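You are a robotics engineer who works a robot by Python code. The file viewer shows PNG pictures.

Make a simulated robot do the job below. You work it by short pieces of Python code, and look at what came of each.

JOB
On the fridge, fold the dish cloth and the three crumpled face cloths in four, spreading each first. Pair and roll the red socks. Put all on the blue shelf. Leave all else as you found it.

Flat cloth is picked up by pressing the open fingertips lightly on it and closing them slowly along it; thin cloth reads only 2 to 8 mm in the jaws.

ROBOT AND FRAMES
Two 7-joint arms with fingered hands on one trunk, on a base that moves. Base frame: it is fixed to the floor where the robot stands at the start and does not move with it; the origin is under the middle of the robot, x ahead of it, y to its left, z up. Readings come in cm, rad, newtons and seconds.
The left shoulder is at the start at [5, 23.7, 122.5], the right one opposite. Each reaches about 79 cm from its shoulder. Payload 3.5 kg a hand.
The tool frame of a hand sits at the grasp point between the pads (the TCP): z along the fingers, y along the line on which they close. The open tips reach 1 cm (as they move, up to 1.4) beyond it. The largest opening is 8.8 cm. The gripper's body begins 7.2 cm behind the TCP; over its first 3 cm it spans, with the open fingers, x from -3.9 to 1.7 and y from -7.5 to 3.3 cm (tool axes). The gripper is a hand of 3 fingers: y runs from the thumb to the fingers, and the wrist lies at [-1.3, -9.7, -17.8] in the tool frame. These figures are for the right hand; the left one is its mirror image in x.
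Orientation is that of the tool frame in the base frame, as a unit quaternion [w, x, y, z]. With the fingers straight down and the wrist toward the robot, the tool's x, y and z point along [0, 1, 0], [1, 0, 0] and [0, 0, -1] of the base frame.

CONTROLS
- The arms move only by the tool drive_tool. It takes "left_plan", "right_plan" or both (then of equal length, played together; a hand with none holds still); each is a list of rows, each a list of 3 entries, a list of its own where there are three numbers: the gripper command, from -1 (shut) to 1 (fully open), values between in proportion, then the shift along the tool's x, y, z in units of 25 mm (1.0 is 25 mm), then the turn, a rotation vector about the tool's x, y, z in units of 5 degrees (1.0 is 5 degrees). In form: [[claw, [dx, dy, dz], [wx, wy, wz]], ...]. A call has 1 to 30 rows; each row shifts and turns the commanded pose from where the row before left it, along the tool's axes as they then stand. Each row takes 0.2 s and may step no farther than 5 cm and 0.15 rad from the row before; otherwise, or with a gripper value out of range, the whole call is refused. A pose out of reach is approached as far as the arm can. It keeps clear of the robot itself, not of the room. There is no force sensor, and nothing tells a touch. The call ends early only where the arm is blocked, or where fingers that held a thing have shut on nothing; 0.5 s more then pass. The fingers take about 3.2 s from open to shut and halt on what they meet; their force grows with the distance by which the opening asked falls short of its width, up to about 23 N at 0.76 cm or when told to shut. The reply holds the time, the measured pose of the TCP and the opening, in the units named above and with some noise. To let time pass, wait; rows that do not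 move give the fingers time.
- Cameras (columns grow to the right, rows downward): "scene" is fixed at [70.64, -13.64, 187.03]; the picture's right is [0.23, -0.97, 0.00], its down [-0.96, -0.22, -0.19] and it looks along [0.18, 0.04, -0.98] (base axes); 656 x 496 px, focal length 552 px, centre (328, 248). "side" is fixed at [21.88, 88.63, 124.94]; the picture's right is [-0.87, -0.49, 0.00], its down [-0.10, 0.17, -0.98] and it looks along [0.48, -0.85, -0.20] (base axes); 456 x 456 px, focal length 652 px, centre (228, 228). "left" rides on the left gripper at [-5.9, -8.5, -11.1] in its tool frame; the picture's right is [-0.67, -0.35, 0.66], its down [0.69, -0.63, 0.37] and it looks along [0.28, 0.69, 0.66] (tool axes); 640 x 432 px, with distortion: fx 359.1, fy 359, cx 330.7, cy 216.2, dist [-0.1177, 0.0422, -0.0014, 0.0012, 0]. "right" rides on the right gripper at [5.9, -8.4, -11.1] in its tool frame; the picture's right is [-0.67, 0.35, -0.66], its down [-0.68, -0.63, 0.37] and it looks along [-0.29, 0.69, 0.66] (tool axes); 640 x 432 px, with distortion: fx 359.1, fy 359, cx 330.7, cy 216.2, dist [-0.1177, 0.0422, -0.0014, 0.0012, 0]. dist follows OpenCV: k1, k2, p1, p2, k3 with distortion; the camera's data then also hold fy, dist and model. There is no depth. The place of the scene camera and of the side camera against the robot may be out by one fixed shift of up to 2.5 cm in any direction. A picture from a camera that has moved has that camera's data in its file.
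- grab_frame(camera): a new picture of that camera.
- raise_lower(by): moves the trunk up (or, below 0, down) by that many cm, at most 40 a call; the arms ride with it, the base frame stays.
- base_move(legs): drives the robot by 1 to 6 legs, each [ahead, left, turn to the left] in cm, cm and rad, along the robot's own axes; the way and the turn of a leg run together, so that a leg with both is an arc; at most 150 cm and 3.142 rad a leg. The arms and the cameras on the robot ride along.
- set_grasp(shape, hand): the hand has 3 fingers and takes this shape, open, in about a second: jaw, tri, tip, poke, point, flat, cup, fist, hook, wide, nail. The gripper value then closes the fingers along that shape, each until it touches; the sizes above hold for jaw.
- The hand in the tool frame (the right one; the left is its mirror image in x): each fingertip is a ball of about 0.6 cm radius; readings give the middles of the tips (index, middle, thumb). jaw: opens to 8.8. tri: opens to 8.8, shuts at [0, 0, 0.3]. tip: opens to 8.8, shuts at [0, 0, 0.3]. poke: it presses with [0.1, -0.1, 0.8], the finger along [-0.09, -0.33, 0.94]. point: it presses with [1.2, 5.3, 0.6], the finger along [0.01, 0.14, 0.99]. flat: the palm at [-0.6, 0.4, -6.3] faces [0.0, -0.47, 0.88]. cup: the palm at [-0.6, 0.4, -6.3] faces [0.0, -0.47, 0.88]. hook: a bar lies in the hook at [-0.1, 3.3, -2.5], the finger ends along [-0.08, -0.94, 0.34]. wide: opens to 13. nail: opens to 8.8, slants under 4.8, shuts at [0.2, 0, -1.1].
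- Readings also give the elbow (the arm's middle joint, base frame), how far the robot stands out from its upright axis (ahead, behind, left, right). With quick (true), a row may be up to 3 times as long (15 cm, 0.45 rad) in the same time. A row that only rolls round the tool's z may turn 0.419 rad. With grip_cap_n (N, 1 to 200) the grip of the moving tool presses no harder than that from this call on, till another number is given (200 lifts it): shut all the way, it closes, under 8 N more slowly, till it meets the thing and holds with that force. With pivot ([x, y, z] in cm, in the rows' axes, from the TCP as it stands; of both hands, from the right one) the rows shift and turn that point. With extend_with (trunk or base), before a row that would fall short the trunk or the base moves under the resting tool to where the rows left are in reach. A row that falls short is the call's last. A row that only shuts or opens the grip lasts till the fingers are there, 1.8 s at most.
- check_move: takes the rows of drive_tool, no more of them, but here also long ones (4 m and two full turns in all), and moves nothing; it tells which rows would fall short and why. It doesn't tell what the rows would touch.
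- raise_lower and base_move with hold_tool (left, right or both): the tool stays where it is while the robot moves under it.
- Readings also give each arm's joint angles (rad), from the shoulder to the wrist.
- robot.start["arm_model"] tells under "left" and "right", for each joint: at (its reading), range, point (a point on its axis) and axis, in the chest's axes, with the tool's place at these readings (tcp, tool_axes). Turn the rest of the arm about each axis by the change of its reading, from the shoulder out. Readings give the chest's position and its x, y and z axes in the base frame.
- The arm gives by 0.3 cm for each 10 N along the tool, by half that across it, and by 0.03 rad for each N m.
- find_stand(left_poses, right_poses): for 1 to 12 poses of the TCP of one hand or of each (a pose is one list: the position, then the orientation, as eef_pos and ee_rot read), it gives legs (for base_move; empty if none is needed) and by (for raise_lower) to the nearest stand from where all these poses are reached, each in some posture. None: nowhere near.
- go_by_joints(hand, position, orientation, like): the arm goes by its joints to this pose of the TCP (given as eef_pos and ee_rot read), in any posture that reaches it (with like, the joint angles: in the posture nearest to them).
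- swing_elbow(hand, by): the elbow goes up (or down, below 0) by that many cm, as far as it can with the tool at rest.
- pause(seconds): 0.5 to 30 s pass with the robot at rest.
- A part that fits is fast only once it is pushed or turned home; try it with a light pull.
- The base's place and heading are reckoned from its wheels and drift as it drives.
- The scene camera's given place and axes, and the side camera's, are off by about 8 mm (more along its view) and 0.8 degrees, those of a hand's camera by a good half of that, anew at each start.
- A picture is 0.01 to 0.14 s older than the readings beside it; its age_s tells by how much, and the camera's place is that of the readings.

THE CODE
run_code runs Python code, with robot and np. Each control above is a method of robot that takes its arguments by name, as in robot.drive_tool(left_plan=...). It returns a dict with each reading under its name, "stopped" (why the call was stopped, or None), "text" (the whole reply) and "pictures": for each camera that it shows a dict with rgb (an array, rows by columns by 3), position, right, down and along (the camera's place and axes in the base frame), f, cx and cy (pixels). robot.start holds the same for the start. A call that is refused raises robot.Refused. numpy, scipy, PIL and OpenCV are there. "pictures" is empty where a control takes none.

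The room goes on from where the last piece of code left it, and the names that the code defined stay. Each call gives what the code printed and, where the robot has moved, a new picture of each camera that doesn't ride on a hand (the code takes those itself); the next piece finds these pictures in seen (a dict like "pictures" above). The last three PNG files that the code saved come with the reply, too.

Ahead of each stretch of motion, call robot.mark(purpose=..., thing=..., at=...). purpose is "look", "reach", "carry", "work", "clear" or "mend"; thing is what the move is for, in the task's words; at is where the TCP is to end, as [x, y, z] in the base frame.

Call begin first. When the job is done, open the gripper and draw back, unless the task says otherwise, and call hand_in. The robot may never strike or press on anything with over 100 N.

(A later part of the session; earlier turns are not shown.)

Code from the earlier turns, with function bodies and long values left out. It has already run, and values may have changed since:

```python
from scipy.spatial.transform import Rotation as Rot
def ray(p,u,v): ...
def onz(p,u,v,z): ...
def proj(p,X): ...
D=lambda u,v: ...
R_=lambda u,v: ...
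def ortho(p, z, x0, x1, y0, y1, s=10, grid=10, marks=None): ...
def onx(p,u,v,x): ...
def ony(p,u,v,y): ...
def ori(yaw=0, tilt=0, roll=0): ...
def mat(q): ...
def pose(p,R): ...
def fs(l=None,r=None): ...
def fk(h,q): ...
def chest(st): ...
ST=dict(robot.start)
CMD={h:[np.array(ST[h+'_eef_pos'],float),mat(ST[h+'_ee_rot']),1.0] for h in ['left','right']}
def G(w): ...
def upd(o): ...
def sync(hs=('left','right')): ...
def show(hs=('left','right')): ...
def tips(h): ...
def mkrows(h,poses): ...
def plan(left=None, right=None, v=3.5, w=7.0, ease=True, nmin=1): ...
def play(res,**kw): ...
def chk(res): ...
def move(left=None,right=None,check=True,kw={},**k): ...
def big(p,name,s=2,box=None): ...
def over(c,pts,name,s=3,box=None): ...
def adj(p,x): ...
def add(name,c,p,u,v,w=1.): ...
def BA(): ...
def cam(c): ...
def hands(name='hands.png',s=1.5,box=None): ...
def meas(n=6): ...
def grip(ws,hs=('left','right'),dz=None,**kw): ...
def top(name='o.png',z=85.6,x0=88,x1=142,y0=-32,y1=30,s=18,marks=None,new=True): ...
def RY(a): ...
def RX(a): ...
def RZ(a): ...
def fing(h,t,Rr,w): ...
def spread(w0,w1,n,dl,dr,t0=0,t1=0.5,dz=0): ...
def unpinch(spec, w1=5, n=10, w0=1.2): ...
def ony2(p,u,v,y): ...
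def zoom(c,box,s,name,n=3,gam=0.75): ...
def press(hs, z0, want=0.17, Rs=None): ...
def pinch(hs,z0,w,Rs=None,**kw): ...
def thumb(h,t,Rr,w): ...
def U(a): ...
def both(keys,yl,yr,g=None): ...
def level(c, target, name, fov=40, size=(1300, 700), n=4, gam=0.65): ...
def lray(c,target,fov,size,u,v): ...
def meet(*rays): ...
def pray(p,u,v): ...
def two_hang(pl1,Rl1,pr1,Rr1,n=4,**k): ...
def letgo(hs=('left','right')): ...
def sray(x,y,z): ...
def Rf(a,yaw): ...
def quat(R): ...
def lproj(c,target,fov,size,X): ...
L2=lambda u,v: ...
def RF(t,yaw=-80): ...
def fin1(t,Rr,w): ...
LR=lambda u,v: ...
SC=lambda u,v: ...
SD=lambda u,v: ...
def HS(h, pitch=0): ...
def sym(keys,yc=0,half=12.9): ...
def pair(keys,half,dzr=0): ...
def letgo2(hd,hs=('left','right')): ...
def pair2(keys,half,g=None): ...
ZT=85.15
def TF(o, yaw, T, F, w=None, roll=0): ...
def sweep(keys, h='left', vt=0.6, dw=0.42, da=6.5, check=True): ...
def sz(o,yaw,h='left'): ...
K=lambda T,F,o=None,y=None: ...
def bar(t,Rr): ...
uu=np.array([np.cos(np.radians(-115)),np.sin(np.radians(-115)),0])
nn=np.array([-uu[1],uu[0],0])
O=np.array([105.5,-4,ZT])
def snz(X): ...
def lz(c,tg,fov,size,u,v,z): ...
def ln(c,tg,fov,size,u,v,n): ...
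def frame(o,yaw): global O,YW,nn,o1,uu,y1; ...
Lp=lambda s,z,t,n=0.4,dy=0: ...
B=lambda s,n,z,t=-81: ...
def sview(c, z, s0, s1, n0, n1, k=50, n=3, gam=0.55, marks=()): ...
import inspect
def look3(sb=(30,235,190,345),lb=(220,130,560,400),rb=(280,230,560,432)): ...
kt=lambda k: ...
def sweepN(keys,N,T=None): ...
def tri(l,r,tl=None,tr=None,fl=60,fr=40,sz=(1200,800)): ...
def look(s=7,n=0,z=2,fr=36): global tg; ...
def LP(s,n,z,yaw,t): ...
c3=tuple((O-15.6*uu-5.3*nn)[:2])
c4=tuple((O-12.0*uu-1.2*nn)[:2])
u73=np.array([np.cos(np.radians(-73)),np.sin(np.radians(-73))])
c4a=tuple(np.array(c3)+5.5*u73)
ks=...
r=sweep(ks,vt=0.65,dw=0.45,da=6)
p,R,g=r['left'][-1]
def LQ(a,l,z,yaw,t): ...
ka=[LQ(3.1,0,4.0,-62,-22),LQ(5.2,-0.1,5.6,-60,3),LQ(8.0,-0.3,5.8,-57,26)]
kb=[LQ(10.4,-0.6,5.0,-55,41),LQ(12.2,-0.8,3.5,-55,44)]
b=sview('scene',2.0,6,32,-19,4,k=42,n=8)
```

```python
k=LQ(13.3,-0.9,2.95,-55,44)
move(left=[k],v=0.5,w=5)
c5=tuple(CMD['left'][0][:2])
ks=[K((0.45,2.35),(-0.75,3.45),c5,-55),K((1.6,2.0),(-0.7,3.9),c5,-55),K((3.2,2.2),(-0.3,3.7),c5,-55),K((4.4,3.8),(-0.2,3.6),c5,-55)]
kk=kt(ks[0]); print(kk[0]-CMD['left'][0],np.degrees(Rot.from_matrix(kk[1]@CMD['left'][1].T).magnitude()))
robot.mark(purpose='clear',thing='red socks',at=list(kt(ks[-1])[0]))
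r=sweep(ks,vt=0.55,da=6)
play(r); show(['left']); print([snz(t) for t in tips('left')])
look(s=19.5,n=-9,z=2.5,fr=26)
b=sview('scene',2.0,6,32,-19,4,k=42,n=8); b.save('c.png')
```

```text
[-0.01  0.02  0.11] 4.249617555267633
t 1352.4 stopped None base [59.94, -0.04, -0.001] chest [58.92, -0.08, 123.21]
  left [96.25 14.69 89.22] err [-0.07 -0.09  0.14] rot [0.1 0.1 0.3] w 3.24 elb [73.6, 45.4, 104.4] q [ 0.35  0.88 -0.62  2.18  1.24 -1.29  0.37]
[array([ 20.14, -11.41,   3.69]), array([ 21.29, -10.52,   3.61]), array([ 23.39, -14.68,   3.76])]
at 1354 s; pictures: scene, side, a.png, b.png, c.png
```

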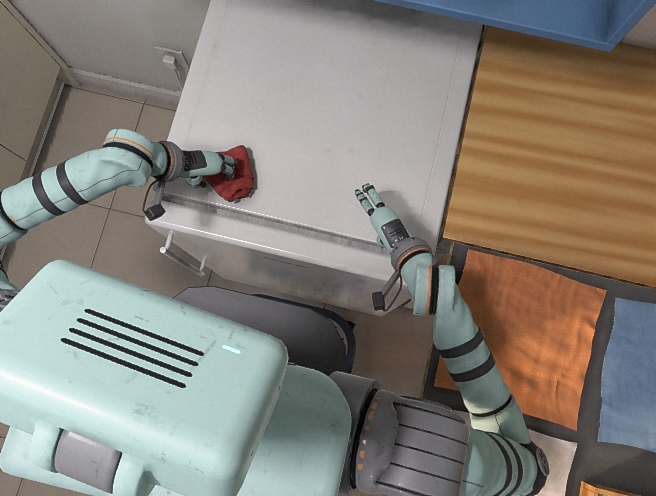

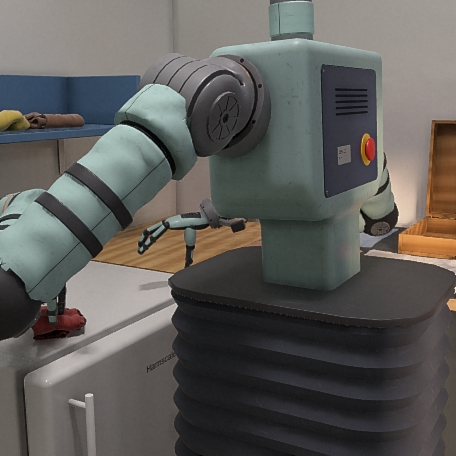

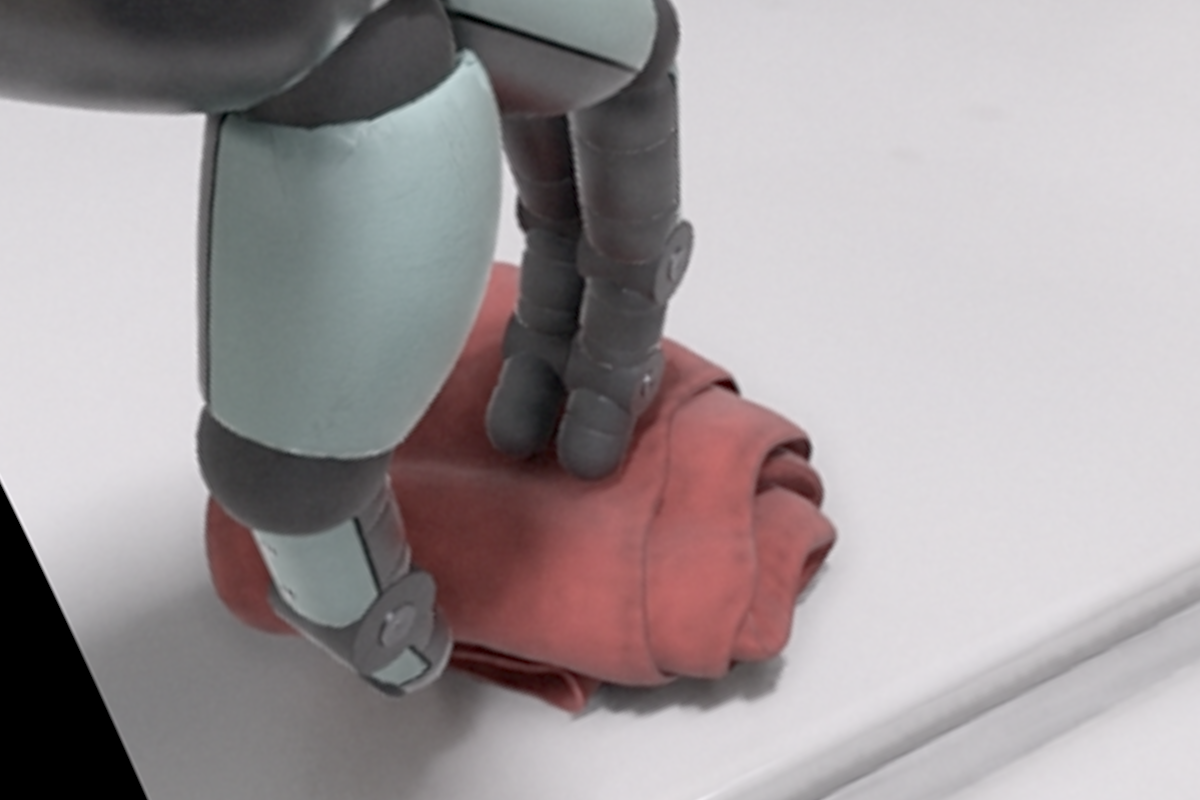

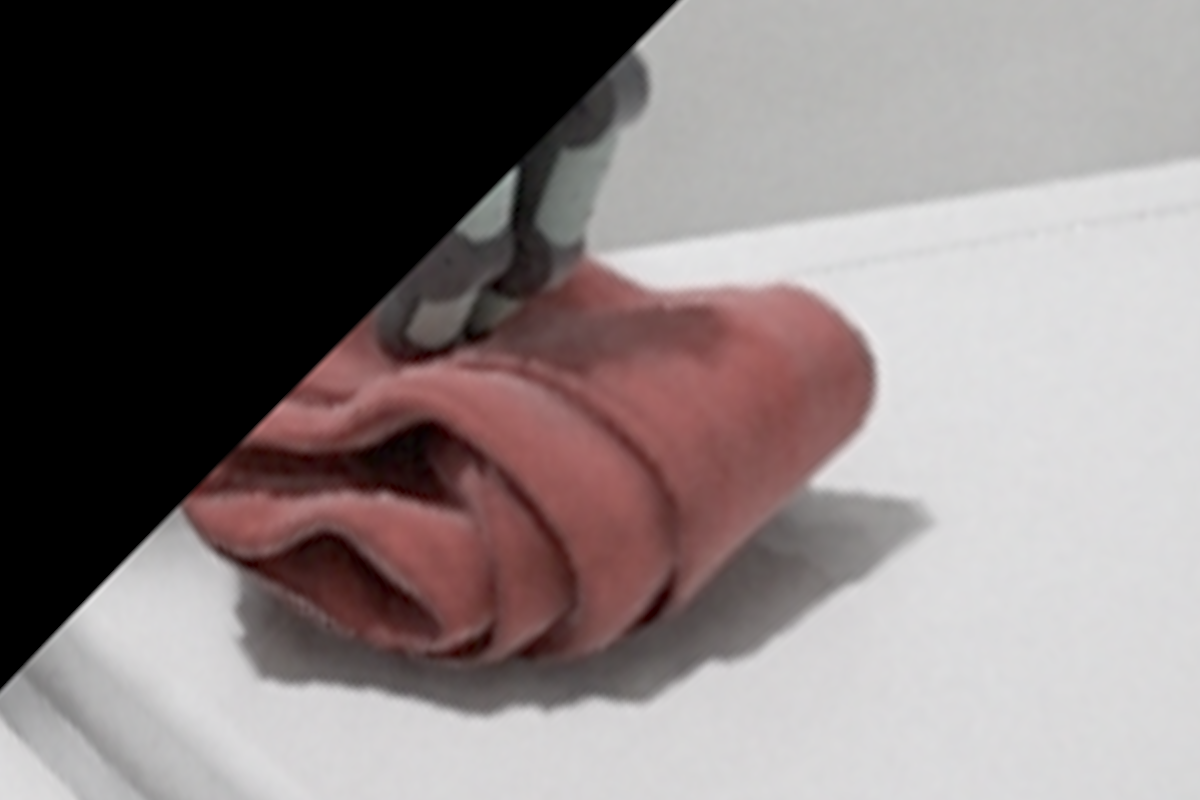

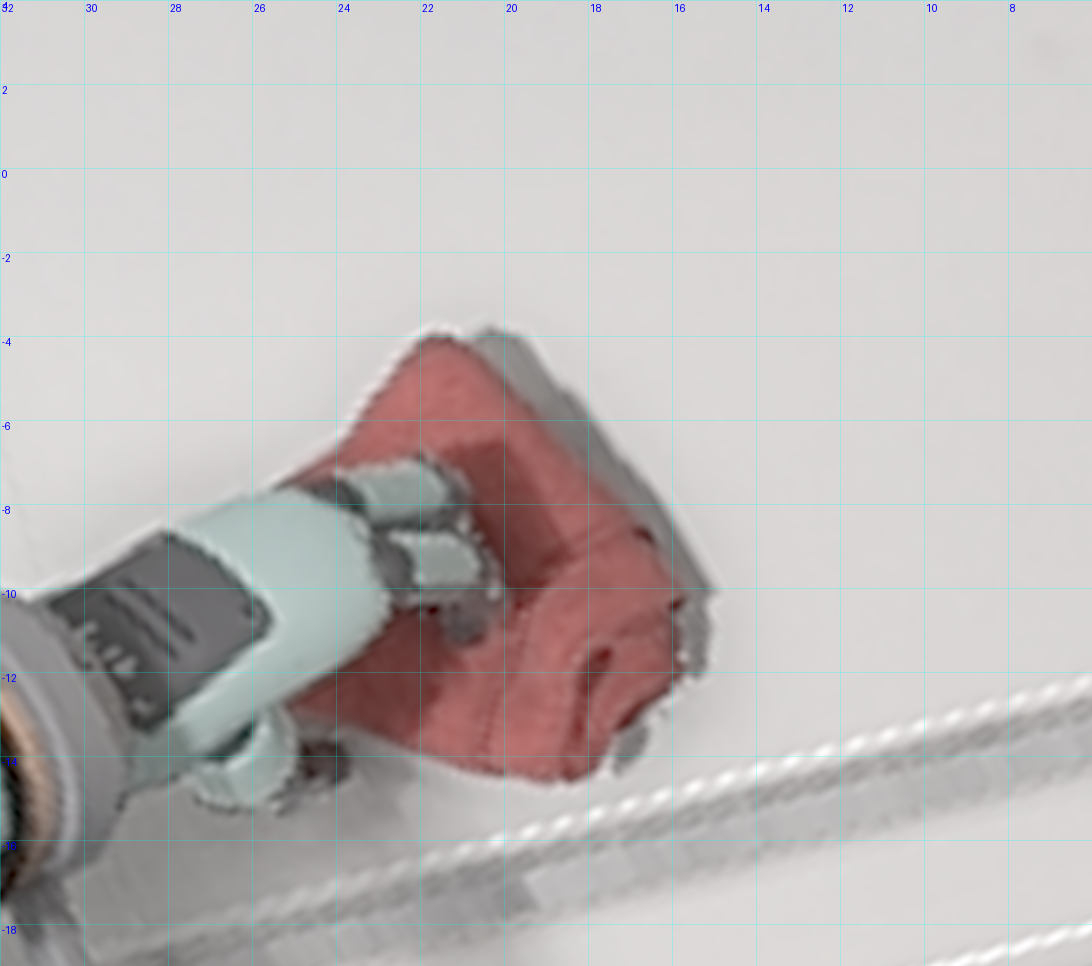

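```python
pL,RL,gL=CMD['left']
Lk=[(pL+[0,0.2,2.0],RL,G(5)),(pL+[0.3,3,7],ori(-50,0),G(7)),((98,29,101),ori(-35,8),1.0),((98,37,103),ori(-25,15),1.0)]
Rk=[((95.5,-14.5,93),ori(34,23),1.0),((97,-11,96),ori(15,18),1.0),((99,-1,99),ori(-22,5),1.0),((98.5,10,97),ori(-48,-5),1.0)]
res=plan(Lk,Rk,v=2.6,w=6.5); print(len(res['left']),chk(res))
robot.mark(purpose='reach',thing='red socks',at=[98.5,10,97])
play(res); show(['left','right'])
tg=O-uu*20.5-nn*10+[0,0,2.2]
level('right',tg,'a.png',fov=50,size=(1200,800)); level('left',tg,'b.png',fov=35,size=(1200,800))
zoom('side',(15,275,115,355),10,'c.png',n=6,gam=0.6)
```

```text
right hand would fall short: row 2, 3, 4, 5, 6, 7, 8, 9, 10, 11, 12, 13, 14, 15, 16 (row 2: joint 5 at its end (1 is at the shoulder); short by 1.4 cm and 0.087 rad; another posture of the arm reaches the last pose; with extend_with the robot looks for a place from which the rows are in reach)
left fingertips at the last pose, as now bent (base frame): [[99.8, 35.5, 103.5], [100.4, 36.8, 103.4], [96.0, 37.8, 102.3]]
right fingertips at the last pose, as now bent (base frame): [[102.2, 6.7, 96.4], [101.1, 5.8, 96.3], [95.1, 13.8, 97.4]]
16 False
t 1358.9 stopped None base [59.93, -0.04, -0.001] chest [58.88, -0.02, 123.22]
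  left [96.27 15.11 92.12] err [ -1.73 -21.89 -10.88] rot [  9.8  12.2 -29.1] w 7.1 elb [74.5, 46.3, 106.0] q [ 0.39  0.93 -0.6   2.23  1.32 -1.34  0.44]
  right [ 95.07 -14.63  92.49] err [ -3.43 -24.63  -4.51] rot [ -2.9 -31.2  82. ] w 8.12 elb [57.2, -33.1, 94.7] q [-0.21  0.32 -0.17  2.37 -2.86  1.19  2.5 ]
at 1360 s; pictures: scene, side, a.png, b.png, c.png
```

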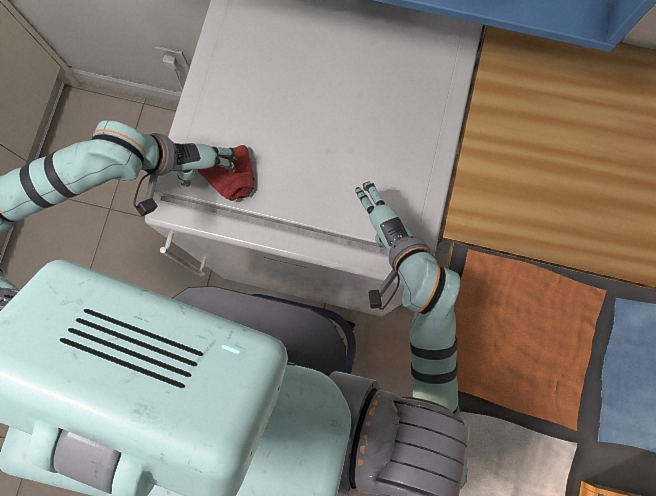

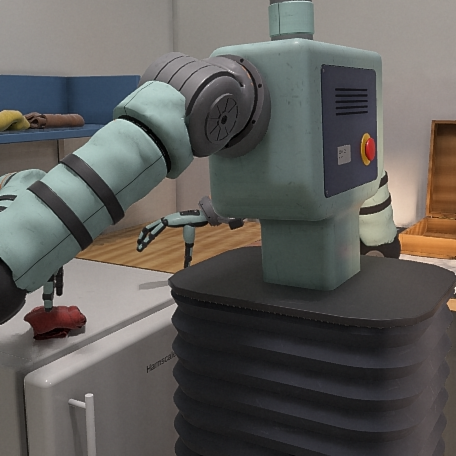

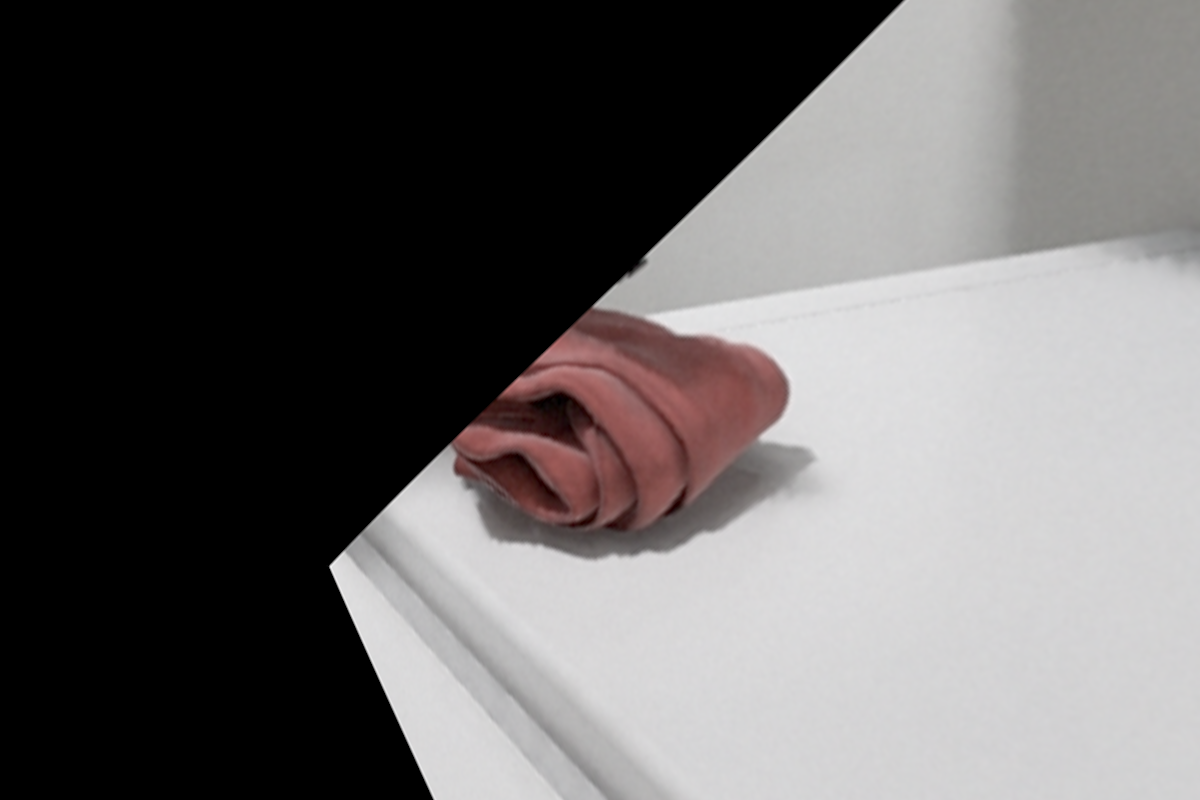

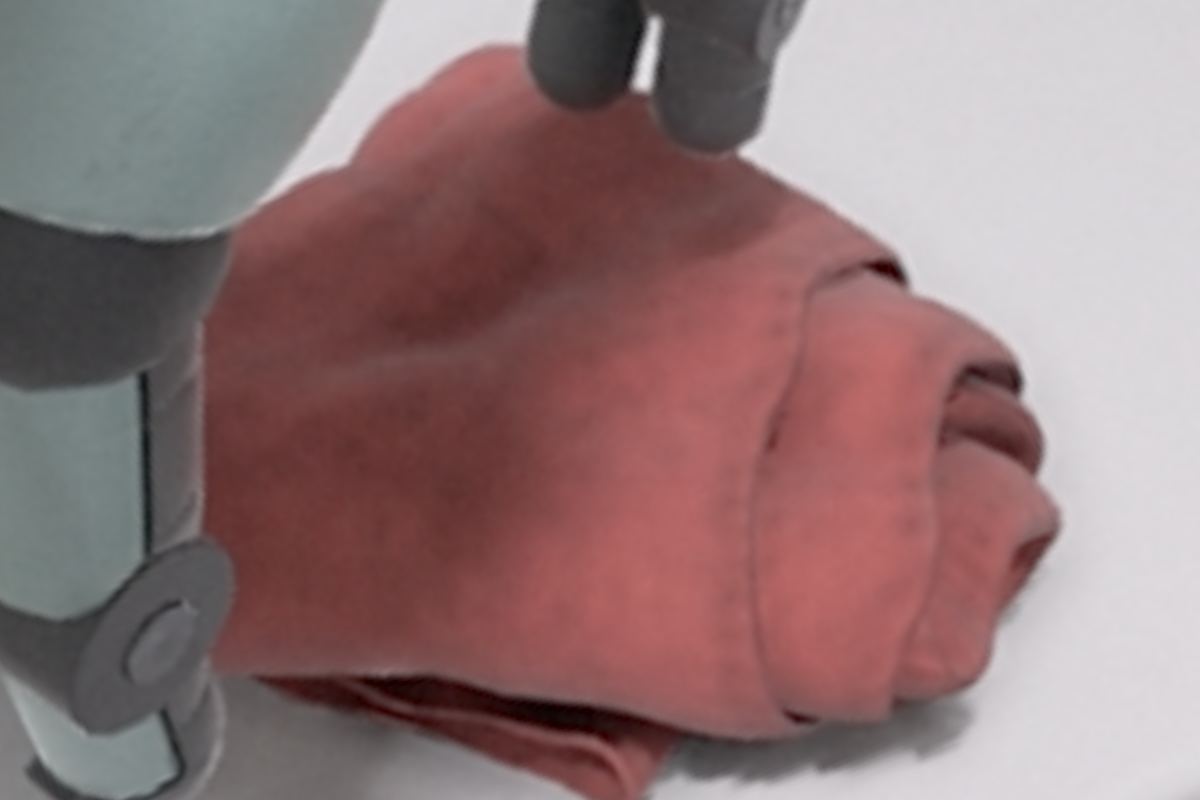

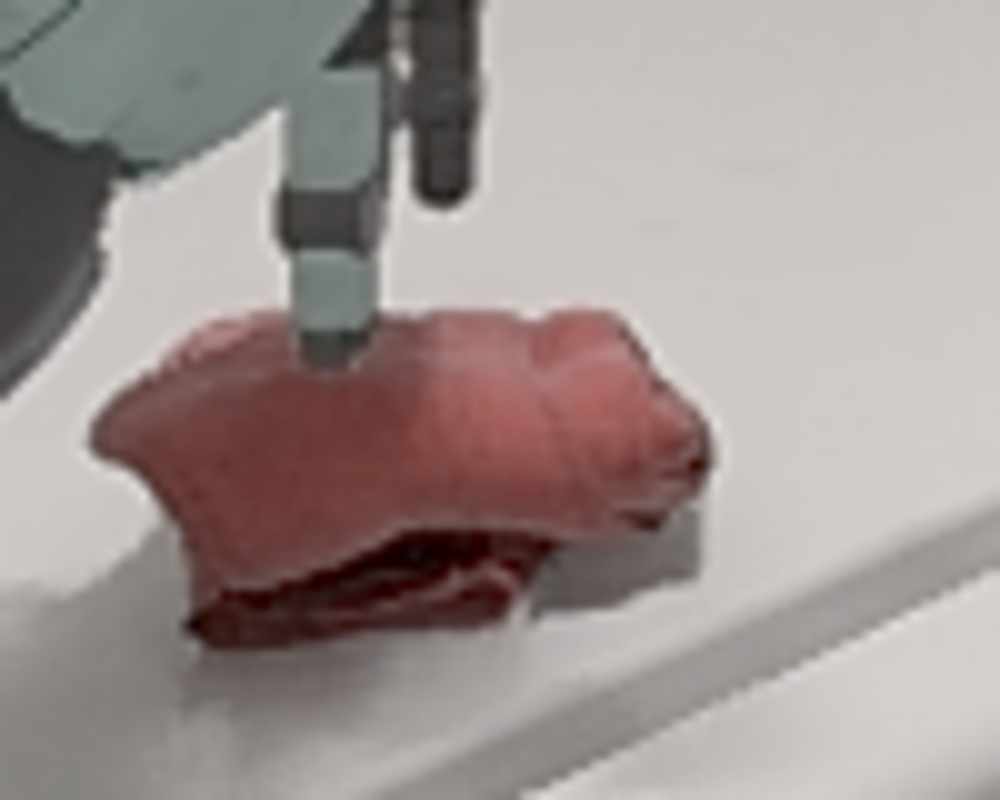

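```python
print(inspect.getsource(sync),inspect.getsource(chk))
sync(['left','right']); print(CMD['left'][2],CMD['right'][2])
am=robot.start['arm_model']; print(am.keys() if hasattr(am,'keys') else am); print(am['right'])
print(robot.start['right_joint angles'],robot.start['left_joint angles'],robot.start['right_eef_pos'],robot.start['left_eef_pos'])
print(ST['chest position'],ST['chest axes'],ST['right_joint angles'])
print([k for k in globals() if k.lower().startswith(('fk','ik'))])
```

```text
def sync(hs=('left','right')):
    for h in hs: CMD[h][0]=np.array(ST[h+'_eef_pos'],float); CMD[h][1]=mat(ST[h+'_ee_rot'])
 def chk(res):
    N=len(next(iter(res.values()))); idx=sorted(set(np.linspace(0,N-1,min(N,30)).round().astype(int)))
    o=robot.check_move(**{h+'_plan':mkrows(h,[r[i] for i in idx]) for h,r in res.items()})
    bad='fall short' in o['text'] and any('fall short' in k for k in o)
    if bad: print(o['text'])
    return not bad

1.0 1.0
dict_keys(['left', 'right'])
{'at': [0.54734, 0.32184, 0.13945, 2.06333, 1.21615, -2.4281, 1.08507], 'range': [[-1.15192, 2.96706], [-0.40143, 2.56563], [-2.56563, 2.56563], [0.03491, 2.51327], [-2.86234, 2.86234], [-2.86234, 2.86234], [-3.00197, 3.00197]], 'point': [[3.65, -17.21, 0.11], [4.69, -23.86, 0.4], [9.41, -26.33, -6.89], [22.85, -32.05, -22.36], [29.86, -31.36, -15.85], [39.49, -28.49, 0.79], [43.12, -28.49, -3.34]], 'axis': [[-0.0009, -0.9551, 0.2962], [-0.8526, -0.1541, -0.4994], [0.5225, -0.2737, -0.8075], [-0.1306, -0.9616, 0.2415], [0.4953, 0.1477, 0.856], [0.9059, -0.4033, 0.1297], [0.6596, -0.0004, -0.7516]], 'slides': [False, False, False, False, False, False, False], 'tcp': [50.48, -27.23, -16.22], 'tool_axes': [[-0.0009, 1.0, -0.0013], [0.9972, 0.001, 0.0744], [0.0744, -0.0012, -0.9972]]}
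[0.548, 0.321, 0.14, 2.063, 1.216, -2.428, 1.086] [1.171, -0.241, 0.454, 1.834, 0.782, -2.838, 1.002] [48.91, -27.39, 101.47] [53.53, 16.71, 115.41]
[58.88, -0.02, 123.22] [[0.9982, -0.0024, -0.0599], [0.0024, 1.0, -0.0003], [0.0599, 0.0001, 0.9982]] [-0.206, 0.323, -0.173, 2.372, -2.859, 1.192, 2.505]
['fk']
at 1360 s; pictures: none, as the robot has not moved
```

```python
from scipy.optimize import least_squares
def FK(h,q):
    m=am[h]; pts=np.array(m['point'],float); ax=np.array(m['axis'],float); dq=np.array(q)-np.array(m['at'])
    Rr=np.eye(3); t=np.zeros(3); out=[]
    for i in range(7):
        out.append(Rr@pts[i]+t)
        Ri=Rot.from_rotvec(ax[i]/np.linalg.norm(ax[i])*dq[i]).as_matrix(); ti=pts[i]-Ri@pts[i]
        t=Rr@ti+t; Rr=Rr@Ri
    C=np.array(ST['chest axes']).T; c=np.array(ST['chest position'])
    return C@(Rr@np.array(m['tcp'])+t)+c, C@Rr@np.array(m['tool_axes']).T, np.array([C@p+c for p in out])
q0=np.array(ST['right_joint angles']); p,R,J=FK('right',q0); print(p,ST['right_eef_pos'],J[3],ST['right_elbow'],np.degrees(Rot.from_matrix(R@mat(ST['right_ee_rot']).T).magnitude()))
rg=np.array(am['right']['range'])
def IK(h,p,R,like,wl=0.3):
    rg=np.array(am[h]['range'])
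    f=lambda q:(lambda a:np.r_[a[0]-p,30*Rot.from_matrix(a[1]@R.T).as_rotvec(),wl*(q-like)])(FK(h,q))
    s=least_squares(f,np.clip(like,rg[:,0]+.01,rg[:,1]-.01),bounds=(rg[:,0],rg[:,1])); return s.x,np.linalg.norm(s.fun[:6])
for pos,yw,tl in [((98.5,10,98),-48,-5),((100,2,102),-35,0),((100,-8,103),-20,5),((98,12.5,87),-50,-10),((128,-34,120),0,15)]:
    q,e=IK('right',np.array(pos,float),ori(yw,tl),np.array([0.8,0.3,-0.6,1.5,1.2,-1.7,0.5])); print(pos,q.round(2),round(e,2),FK('right',q)[2][3])
qt,e=IK('right',np.array((100,2,102.)),ori(-35,0),np.array([0.8,0.3,-0.6,1.5,1.2,-1.7,0.5]))
for a in np.linspace(0,1,11):
    p,R,J=FK('right',q0+(qt-q0)*a); print(round(a,1),'tcp',p.round(0),'cam',(p+R@[5.9,-8.4,-11.1]).round(0),'wrist',J[5].round(0),'elb',J[3].round(0))
```

```text
[ 94.82 -14.57  92.7 ] [95.07, -14.63, 92.49] [ 57.04 -33.05  94.78] [57.2, -33.1, 94.7] 0.2717012551134991
(98.5, 10, 98) [ 0.73 -0.4  -0.64  1.4   0.82 -2.86  2.81] 4.3 [ 78.96  -8.46 102.33]
(100, 2, 102) [ 0.55 -0.4  -0.54  1.8   0.49 -2.86  2.19] 1.64 [75.84 -9.48 99.77]
(100, -8, 103) [ 0.37 -0.36 -0.41  2.19  0.17 -2.48  1.33] 0.01 [ 72.52 -11.62  97.2 ]
(98, 12.5, 87) [ 0.74 -0.4  -0.75  1.13  0.77 -2.54  2.82] 0.02 [ 78.91  -8.22 102.47]
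(128, -34, 120) [ 1.17  0.77 -0.2   1.17  1.15 -1.58  0.65] 0.0 [ 90.15 -38.57 119.03]
0.0 tcp [ 95. -15.  93.] cam [ 82. -17. 100.] wrist [ 83. -25. 105.] elb [ 57. -33.  95.]
0.1 tcp [ 99.  -9. 100.] cam [ 85. -14. 102.] wrist [ 85. -23. 105.] elb [ 59. -31.  94.]
0.2 tcp [102.  -8. 109.] cam [ 88. -11. 105.] wrist [ 87. -21. 105.] elb [ 62. -29.  93.]
0.3 tcp [105. -10. 115.] cam [ 91.  -9. 109.] wrist [ 88. -18. 106.] elb [ 64. -26.  93.]
0.4 tcp [107. -13. 117.] cam [ 94.  -8. 113.] wrist [ 90. -15. 107.] elb [ 66. -24.  93.]
0.5 tcp [110. -15. 115.] cam [ 97.  -8. 115.] wrist [ 91. -12. 108.] elb [ 69. -22.  94.]
0.6 tcp [112. -14. 110.] cam [100.  -6. 115.] wrist [ 92.  -8. 110.] elb [ 71. -19.  94.]
0.7 tcp [111. -11. 105.] cam [102.  -3. 114.] wrist [ 93.  -5. 112.] elb [ 72. -17.  95.]
0.8 tcp [108.  -6. 101.] cam [102.   2. 113.] wrist [ 93.  -1. 114.] elb [ 74. -14.  97.]
0.9 tcp [104.  -1. 100.] cam [100.   7. 112.] wrist [ 92.   2. 116.] elb [ 75. -12.  98.]
1.0 tcp [101.   2. 101.] cam [ 97.  11. 112.] wrist [ 91.   6. 119.] elb [ 76.  -9. 100.]
at 1360 s; pictures: none, as the robot has not moved
```

```python
rs=np.random.default_rng(0)
def sols(h,p,R,n=60):
    rg=np.array(am[h]['range']); out=[]
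    for i in range(n):
        l=rs.uniform(rg[:,0],rg[:,1]); q,e=IK(h,np.array(p,float),R,l,wl=0.01)
        if e<0.05: out.append(q)
    return out
for pos,yw,tl in [((97.5,12.5,87),-50,-10),((97.5,12.5,87),-50,0),((97.5,12.5,87),130,0),((97.5,12.5,87),130,-20)]:
    S=sols('right',pos,ori(yw,tl),40); print(pos,yw,tl,len(S))
    S.sort(key=lambda q:(q[5]>0,FK('right',q)[2][3][2]))
    for q in S[::max(1,len(S)//8)]: print('  ',q.round(2),FK('right',q)[2][3].round(0),'margin',np.minimum(q-rg[:,0],rg[:,1]-q).min().round(2))
```

```text
(97.5, 12.5, 87) -50 -10 17
   [ 0.72 -0.4  -0.76  1.15  0.79 -2.56  2.85] [ 79.  -8. 102.] margin 0.0
   [ 0.72 -0.4  -0.76  1.15  0.79 -2.56  2.85] [ 79.  -8. 102.] margin 0.0
   [ 0.72 -0.4  -0.76  1.15  0.79 -2.56  2.85] [ 79.  -8. 102.] margin 0.0
   [ 0.82 -0.33 -0.88  1.15  1.04 -2.6   3.  ] [ 81. -10. 103.] margin 0.0
   [ 1.84 -0.21 -2.03  1.16  2.1  -1.46  3.  ] [ 89.  -6. 124.] margin 0.0
   [ 2.01 -0.3  -2.23  1.15  2.32 -1.23  2.87] [ 87.  -3. 127.] margin 0.1
   [ 1.08 -0.18 -1.18  1.16  2.71  2.45 -1.84] [ 86. -11. 107.] margin 0.16
   [ 1.42 -0.11 -1.56  1.17 -2.76  2.03 -1.32] [ 90. -11. 115.] margin 0.11
   [ 1.97 -0.28 -2.18  1.15 -1.59  1.28 -0.95] [ 87.  -3. 126.] margin 0.12
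(97.5, 12.5, 87) -50 0 14
   [ 1.43 -0.22 -1.61  1.06  1.77 -2.2  -3.  ] [ 88.  -8. 115.] margin 0.0
   [ 1.96 -0.4  -2.22  1.04  2.3  -1.47  3.  ] [ 85.  -1. 125.] margin 0.0
   [ 1.97 -0.4  -2.22  1.04  2.31 -1.46  3.  ] [ 85.  -1. 125.] margin 0.0
   [ 0.82 -0.4  -0.92  1.04  1.83  2.65 -2.32] [ 80.  -8. 104.] margin 0.0
   [ 0.98 -0.31 -1.11  1.05  2.18  2.67 -2.14] [ 83.  -9. 106.] margin 0.09
   [ 1.   -0.31 -1.13  1.05  2.22  2.66 -2.11] [ 83.  -9. 106.] margin 0.1
   [ 1.23 -0.24 -1.4   1.06  2.86  2.44 -1.71] [ 87.  -9. 110.] margin 0.0
   [ 1.69 -0.27 -1.9   1.05 -2.32  1.85 -1.13] [ 88.  -5. 120.] margin 0.13
   [ 1.91 -0.37 -2.16  1.05 -1.81  1.54 -1.  ] [ 86.  -2. 124.] margin 0.03
   [ 1.94 -0.39 -2.19  1.04 -1.74  1.5  -0.99] [ 85.  -1. 124.] margin 0.02
   [ 1.97 -0.4  -2.22  1.04 -1.67  1.46 -0.99] [ 85.  -1. 125.] margin 0.0
   [ 1.97 -0.4  -2.22  1.04 -1.67  1.46 -0.99] [ 85.  -1. 125.] margin 0.0
   [ 1.97 -0.4  -2.22  1.04 -1.67  1.46 -0.99] [ 85.  -1. 125.] margin 0.0
   [ 1.97 -0.4  -2.22  1.04 -1.67  1.46 -0.99] [ 85.  -1. 125.] margin 0.0
(97.5, 12.5, 87) 130 0 19
   [ 0.76 -0.4  -0.15  1.03  1.31 -2.26 -0.78] [ 80.  -9. 103.] margin 0.0
   [ 0.87 -0.14 -0.59  1.04  1.66 -1.95 -0.74] [ 85. -15. 104.] margin 0.26
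   [ 1.35  0.14 -1.51  1.06  2.38 -1.18 -1.04] [ 93. -18. 115.] margin 0.48
   [ 1.76  0.01 -2.23  1.05 -2.86 -0.89 -1.66] [ 93. -12. 124.] margin 0.0
   [ 1.76  0.01 -2.23  1.05 -2.86 -0.89 -1.66] [ 93. -12. 124.] margin 0.0
   [ 0.84 -0.18 -0.52  1.04 -2.86  2.    1.07] [ 84. -14. 103.] margin 0.0
   [ 1.08  0.06 -1.05  1.05 -2.06  1.55  1.4 ] [ 89. -18. 108.] margin 0.46
   [ 1.4   0.14 -1.61  1.06 -1.26  1.11  1.44] [ 93. -18. 116.] margin 0.54
   [ 1.72  0.03 -2.16  1.05 -0.31  0.89  1.08] [ 93. -13. 123.] margin 0.4
   [ 1.76  0.   -2.25  1.05 -0.16  0.89  1.  ] [ 92. -12. 124.] margin 0.32
(97.5, 12.5, 87) 130 -20 27
   [ 0.76 -0.4  -0.4   1.1   1.12 -2.24 -0.63] [ 80.  -9. 103.] margin 0.0
   [ 1.52  0.05 -1.68  1.12  2.17 -1.15 -0.71] [ 93. -14. 119.] margin 0.45
   [ 2.01 -0.21 -2.44  1.1  -2.86 -0.75 -1.48] [ 88.  -5. 128.] margin 0.0
   [ 2.07 -0.29 -2.57  1.1  -2.58 -0.77 -1.63] [ 87.  -3. 128.] margin 0.0
   [ 0.8  -0.32 -0.53  1.1   2.86  2.18  1.04] [ 82. -10. 103.] margin 0.0
   [ 0.8  -0.32 -0.53  1.1   2.86  2.18  1.04] [ 82. -10. 103.] margin 0.0
   [ 0.97 -0.13 -0.86  1.11 -2.86  1.93  1.37] [ 86. -14. 106.] margin 0.0
   [ 1.41  0.05 -1.52  1.12 -1.85  1.3   1.78] [ 92. -15. 116.] margin 0.45
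   [ 2.06 -0.28 -2.55  1.1   0.12  0.77  1.14] [ 87.  -3. 128.] margin 0.02
at 1360 s; pictures: none, as the robot has not moved
```

```python
robot.mark(purpose='clear',thing='red socks',at=[98,38,103])
move(left=[((96.6,19,97),ori(-48,2),1.0),((98,29,101),ori(-35,8),1.0),((98,38,103),ori(-25,15),1.0)],v=3,w=6.5)
show(['left','right'])
q0=np.array(ST['right_joint angles'])
for pos,yw,tl,like in [((98.5,9,98),125,15,[1.3,0.2,-1.2,1.4,2.1,-1.4,-0.8]),((100,0,100),90,12,[1.0,0.3,-0.9,1.6,1.8,-1.6,-0.3]),((100,-8,100),60,12,[0.8,0.4,-0.6,1.9,1.5,-1.8,0.1])]:
    qt,e=IK('right',np.array(pos,float),ori(yw,tl),np.array(like)); print(pos,yw,qt.round(2),round(e,2))
    p0=FK('right',q0)[0]; d=np.array(pos)-p0; d/=np.linalg.norm(d)
    for a in np.linspace(0,1,11):
        p,R,J=FK('right',q0+(qt-q0)*a); print('  ',round(a,1),'tcp',p.round(0),'dev',np.linalg.norm(np.cross(p-p0,d)).round(0),'cam',(p+R@[5.9,-8.4,-11.1]).round(0),'wrist',J[5].round(0),'elb',J[3].round(0))
top('a.png',ZT+2.5,88,108,2,26,45)
```

```text
t 1363.7 stopped None base [59.93, -0.04, -0.001] chest [58.81, 0.06, 123.22]
  left [ 98.03  37.96 103.12] err [ 0.03 -0.04  0.12] rot [ 0.1 -0.1 -0.1] w 8.2 elb [58.4, 52.6, 114.2] q [-0.34  1.22  0.38  2.19  1.64 -0.96  0.16]
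  right [ 95.   -14.61  92.49] err [-0.07  0.02  0.  ] rot [-0.2 -0.1  0.1] w 8.12 elb [57.2, -33.2, 94.8] q [-0.21  0.32 -0.17  2.37 -2.85  1.19  2.5 ]
(98.5, 9, 98) 125 [ 1.18  0.36 -1.06  1.33  2.39 -1.45 -0.81] 0.0
   0.0 tcp [ 95. -14.  93.] dev 0.0 cam [ 81. -17. 100.] wrist [ 83. -25. 105.] elb [ 57. -33.  95.]
   0.1 tcp [96. -6. 98.] dev 4.0 cam [ 84. -14. 100.] wrist [ 86. -22. 105.] elb [ 61. -33.  94.]
   0.2 tcp [ 98.  -1. 105.] dev 9.0 cam [ 87. -11. 102.] wrist [ 89. -20. 105.] elb [ 66. -33.  94.]
   0.3 tcp [101.   1. 110.] dev 14.0 cam [ 90.  -7. 104.] wrist [ 92. -17. 105.] elb [ 70. -32.  95.]
   0.4 tcp [106.   2. 111.] dev 17.0 cam [ 94.  -4. 105.] wrist [ 95. -14. 105.] elb [ 74. -32.  96.]
   0.5 tcp [110.   4. 109.] dev 17.0 cam [ 97.  -1. 105.] wrist [ 97. -11. 106.] elb [ 78. -31.  98.]
   0.6 tcp [112.   7. 104.] dev 15.0 cam [ 98.   1. 104.] wrist [ 99.  -8. 107.] elb [ 82. -30. 100.]
   0.7 tcp [111.   9.  99.] dev 12.0 cam [ 98.   2. 102.] wrist [101.  -6. 108.] elb [ 85. -29. 103.]
   0.8 tcp [107.  10.  95.] dev 9.0 cam [ 98.   1. 102.] wrist [103.  -4. 109.] elb [ 88. -28. 106.]
   0.9 tcp [102.  10.  95.] dev 5.0 cam [ 98.  -2. 104.] wrist [105.  -3. 111.] elb [ 90. -27. 109.]
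   1.0 tcp [98.  9. 98.] dev 0.0 cam [100.  -3. 107.] wrist [108.  -2. 113.] elb [ 92. -26. 113.]
(100, 0, 100) 90 [ 0.79  0.56 -0.65  1.86  1.8  -1.45 -0.11] 0.0
   0.0 tcp [ 95. -14.  93.] dev 0.0 cam [ 81. -17. 100.] wrist [ 83. -25. 105.] elb [ 57. -33.  95.]
   0.1 tcp [96. -8. 99.] dev 3.0 cam [ 83. -15. 101.] wrist [ 85. -24. 105.] elb [ 60. -34.  95.]
   0.2 tcp [ 98.  -5. 106.] dev 8.0 cam [ 85. -13. 103.] wrist [ 87. -22. 106.] elb [ 63. -34.  95.]
   0.3 tcp [100.  -5. 112.] dev 12.0 cam [ 88. -11. 105.] wrist [ 89. -21. 107.] elb [ 66. -35.  95.]
   0.4 tcp [103.  -6. 115.] dev 16.0 cam [ 91. -10. 108.] wrist [ 91. -20. 107.] elb [ 70. -35.  96.]
   0.5 tcp [108.  -6. 115.] dev 17.0 cam [ 94.  -9. 109.] wrist [ 93. -19. 108.] elb [ 73. -35.  97.]
   0.6 tcp [111.  -5. 112.] dev 16.0 cam [ 96.  -8. 109.] wrist [ 95. -17. 110.] elb [ 76. -35.  98.]
   0.7 tcp [112.  -3. 107.] dev 14.0 cam [ 97.  -7. 108.] wrist [ 97. -16. 111.] elb [ 78. -35. 100.]
   0.8 tcp [110.  -1. 103.] dev 10.0 cam [ 96.  -7. 107.] wrist [ 98. -15. 112.] elb [ 81. -35. 101.]
   0.9 tcp [105.   0. 100.] dev 5.0 cam [ 95.  -8. 108.] wrist [100. -14. 114.] elb [ 83. -35. 104.]
   1.0 tcp [100.   0. 100.] dev 0.0 cam [ 94. -11. 109.] wrist [101. -13. 115.] elb [ 85. -35. 106.]
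(100, -8, 100) 60 [ 0.44  0.5  -0.32  2.17  1.45 -1.67  0.33] 0.0
   0.0 tcp [ 95. -14.  93.] dev 0.0 cam [ 81. -17. 100.] wrist [ 83. -25. 105.] elb [ 57. -33.  95.]
   0.1 tcp [ 97. -10.  99.] dev 2.0 cam [ 83. -16. 101.] wrist [ 84. -25. 106.] elb [ 59. -34.  95.]
   0.2 tcp [ 98.  -8. 107.] dev 6.0 cam [ 85. -15. 104.] wrist [ 85. -24. 106.] elb [ 61. -34.  95.]
   0.3 tcp [100.  -9. 113.] dev 10.0 cam [ 87. -14. 107.] wrist [ 87. -24. 107.] elb [ 63. -34.  95.]
   0.4 tcp [103. -12. 117.] dev 14.0 cam [ 90. -13. 109.] wrist [ 88. -23. 108.] elb [ 65. -35.  95.]
   0.5 tcp [106. -14. 117.] dev 16.0 cam [ 92. -13. 111.] wrist [ 89. -23. 109.] elb [ 67. -35.  95.]
   0.6 tcp [109. -15. 114.] dev 16.0 cam [ 94. -13. 111.] wrist [ 90. -22. 110.] elb [ 69. -35.  96.]
   0.7 tcp [110. -14. 110.] dev 13.0 cam [ 95. -13. 111.] wrist [ 91. -22. 111.] elb [ 71. -36.  97.]
   0.8 tcp [109. -12. 105.] dev 10.0 cam [ 94. -12. 109.] wrist [ 93. -21. 113.] elb [ 73. -36.  97.]
   0.9 tcp [105.  -9. 102.] dev 5.0 cam [ 92. -12. 109.] wrist [ 94. -21. 114.] elb [ 75. -36.  98.]
   1.0 tcp [100.  -8. 100.] dev 0.0 cam [ 90. -14. 109.] wrist [ 95. -20. 115.] elb [ 77. -36.  99.]
at 1364 s; pictures: scene, side, a.png
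```

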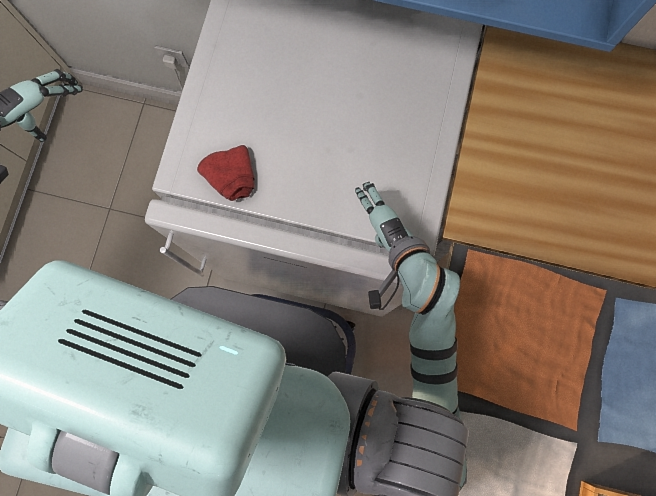

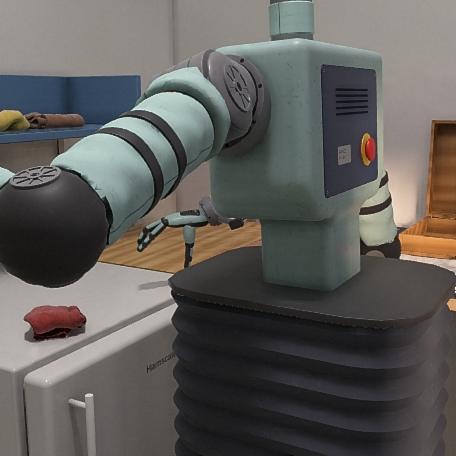

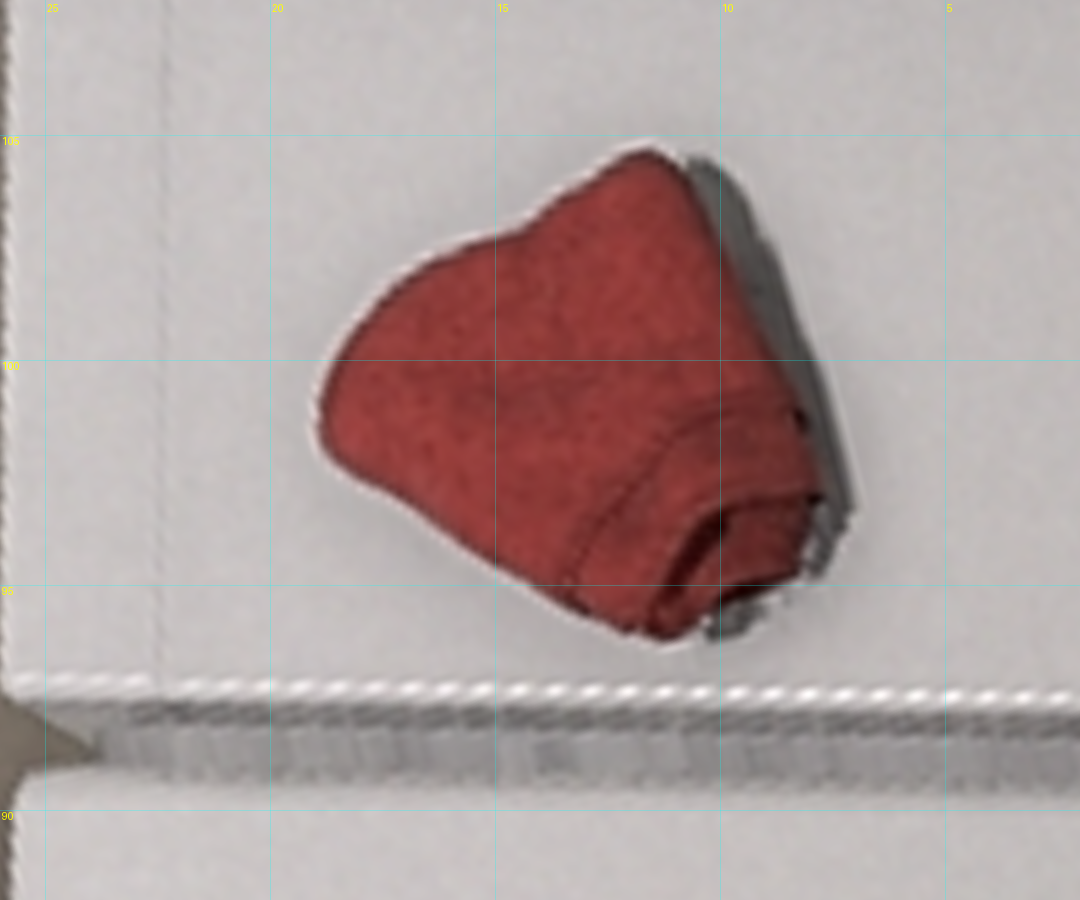

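```python
for like in ([1.18,0.36,-1.06,1.33,2.39,-1.45,-0.81],[1.4,0.45,-1.4,1.35,2.6,-1.15,-0.9],[1.55,0.45,-1.7,1.35,2.75,-1.0,-1.1]):
    pos=(100,10,97.5); qt,e=IK('right',np.array(pos,float),ori(125,12),np.array(like)); print(qt.round(2),round(e,2))
    p0=FK('right',q0)[0]; d=np.array(pos)-p0; d/=np.linalg.norm(d)
    A=[FK('right',q0+(qt-q0)*a) for a in np.linspace(0,1,21)]
    print(' elb z',[round(a[2][3][2],1) for a in A[:10]],'\n tcp',[a[0].round(0).tolist() for a in A[::2]],' dev',max(np.linalg.norm(np.cross(a[0]-p0,d)) for a in A))
```

```text
[ 1.23  0.31 -1.08  1.22  2.38 -1.47 -0.82] 0.0
 elb z [np.float64(94.8), np.float64(94.5), np.float64(94.2), np.float64(94.2), np.float64(94.3), np.float64(94.6), np.float64(95.0), np.float64(95.5), np.float64(96.2), np.float64(97.1)] 
 tcp [[95.0, -14.0, 93.0], [97.0, -6.0, 98.0], [99.0, -1.0, 105.0], [102.0, 1.0, 110.0], [107.0, 3.0, 111.0], [111.0, 5.0, 108.0], [113.0, 8.0, 103.0], [112.0, 10.0, 98.0], [108.0, 11.0, 94.0], [104.0, 11.0, 94.0], [100.0, 10.0, 98.0]]  dev 16.499726206881856
[ 1.4   0.37 -1.37  1.23  2.62 -1.25 -1.01] 0.0
 elb z [np.float64(94.8), np.float64(94.4), np.float64(94.3), np.float64(94.3), np.float64(94.5), np.float64(94.9), np.float64(95.5), np.float64(96.2), np.float64(97.2), np.float64(98.3)] 
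 tcp [[95.0, -14.0, 93.0], [96.0, -5.0, 99.0], [96.0, 1.0, 105.0], [99.0, 5.0, 110.0], [102.0, 7.0, 111.0], [106.0, 11.0, 108.0], [108.0, 13.0, 103.0], [107.0, 14.0, 97.0], [105.0, 13.0, 94.0], [102.0, 11.0, 94.0], [100.0, 10.0, 98.0]]  dev 14.165791074234074
[ 1.54  0.39 -1.59  1.23  2.85 -1.13 -1.18] 0.0
 elb z [np.float64(94.8), np.float64(94.4), np.float64(94.3), np.float64(94.3), np.float64(94.6), np.float64(95.1), np.float64(95.8), np.float64(96.7), np.float64(97.8), np.float64(99.1)] 
 tcp [[95.0, -14.0, 93.0], [95.0, -4.0, 99.0], [95.0, 3.0, 106.0], [96.0, 7.0, 111.0], [99.0, 10.0, 112.0], [102.0, 14.0, 108.0], [104.0, 17.0, 102.0], [103.0, 17.0, 96.0], [102.0, 14.0, 93.0], [100.0, 11.0, 93.0], [100.0, 10.0, 98.0]]  dev 14.433904504594667
at 1364 s; pictures: none, as the robot has not moved
```

```python
robot.mark(purpose='reach',thing='red socks',at=[100,10,99])
o=robot.raise_lower(by=3); upd(o); sync(); show(['left','right'])
q0=np.array(ST['right_joint angles'])
pos=np.array((100.5,10,99.)); Rt=ori(128,12)
qt,e=IK('right',pos,Rt,np.array([1.35,0.37,-1.3,1.23,2.55,-1.3,-0.95])); print(qt.round(2),e)
A=[FK('right',q0+(qt-q0)*a) for a in np.linspace(0,1,11)]; print([a[0].round(0).tolist() for a in A],[round(a[2][3][2],1) for a in A])
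if e<0.1 and min(a[0][2] for a in A)>93 and max(a[0][0] for a in A)<112.5:
    x,y,z,w=Rot.from_matrix(Rt).as_quat()
    o=robot.go_by_joints(hand='right',position=list(map(float,pos)),orientation=[float(w),float(x),float(y),float(z)],like=list(map(float,qt))); upd(o); print(o['text'][:300])
    sync(); show(['left','right'])
    tg=np.array([99,12.5,ZT+2.2])
    level('right',tg,'a.png',fov=55,size=(1200,800))
    zoom('side',(15,275,115,355),10,'c.png',n=6,gam=0.6)
```

```text
t 1365.0 stopped None base [59.93, -0.04, -0.001] chest [58.17, 0.07, 126.29]
  left [ 97.98  38.   106.06] err [0. 0. 0.] rot [0. 0. 0.] w 8.2 elb [58.6, 53.9, 123.5] q [-0.45  1.44  0.32  2.16  1.62 -0.68  0.14]
  right [ 94.96 -14.59  95.41] err [0. 0. 0.] rot [0. 0. 0.] w 8.12 elb [56.7, -31.1, 97.3] q [-0.22  0.25 -0.14  2.35 -2.86  1.24  2.41]
[ 1.33  0.29 -1.29  1.08  2.6  -1.41 -1.04] 0.0026440528496181476
[[95.0, -15.0, 96.0], [97.0, -5.0, 102.0], [98.0, 1.0, 108.0], [101.0, 4.0, 113.0], [105.0, 7.0, 113.0], [109.0, 10.0, 110.0], [110.0, 13.0, 104.0], [109.0, 14.0, 98.0], [106.0, 13.0, 94.0], [102.0, 11.0, 95.0], [100.0, 10.0, 99.0]] [np.float64(97.3), np.float64(96.9), np.float64(97.1), np.float64(98.0), np.float64(99.6), np.float64(101.8), np.float64(104.5), np.float64(107.7), np.float64(111.3), np.float64(115.3), np.float64(119.4)]
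time: 1370.7
left_eef_pos: [98.04, 38.01, 106.1]
left_ee_rot: [0.11, 0.837, 0.531, 0.07]
left_width: 8.2
left_shape: jaw
left_fingertips: [[-0.47, 4.85, 0.28], [0.82, 5.0, 0.41], [0.15, -5.06, 0.12]]
left_joint angles: [-0.456, 1.44, 0.328, 2.166, 1.62, -0.684, 0.143]
left_elbow: [58.6, 53.9, 123.5]
t 1370.7 stopped None base [59.94, -0.04, -0.001] chest [58.35, 0.17, 126.24]
  left [ 98.04  38.01 106.1 ] err [0. 0. 0.] rot [0. 0. 0.] w 8.2 elb [58.6, 53.9, 123.5] q [-0.46  1.44  0.33  2.17  1.62 -0.68  0.14]
  right [100.47  10.01  99.03] err [0. 0. 0.] rot [0. 0. 0.] w 8.12 elb [92.9, -23.0, 118.6] q [ 1.3   0.29 -1.24  1.11  2.54 -1.43 -0.98]
at 1372 s; pictures: scene, side, a.png, c.png
```

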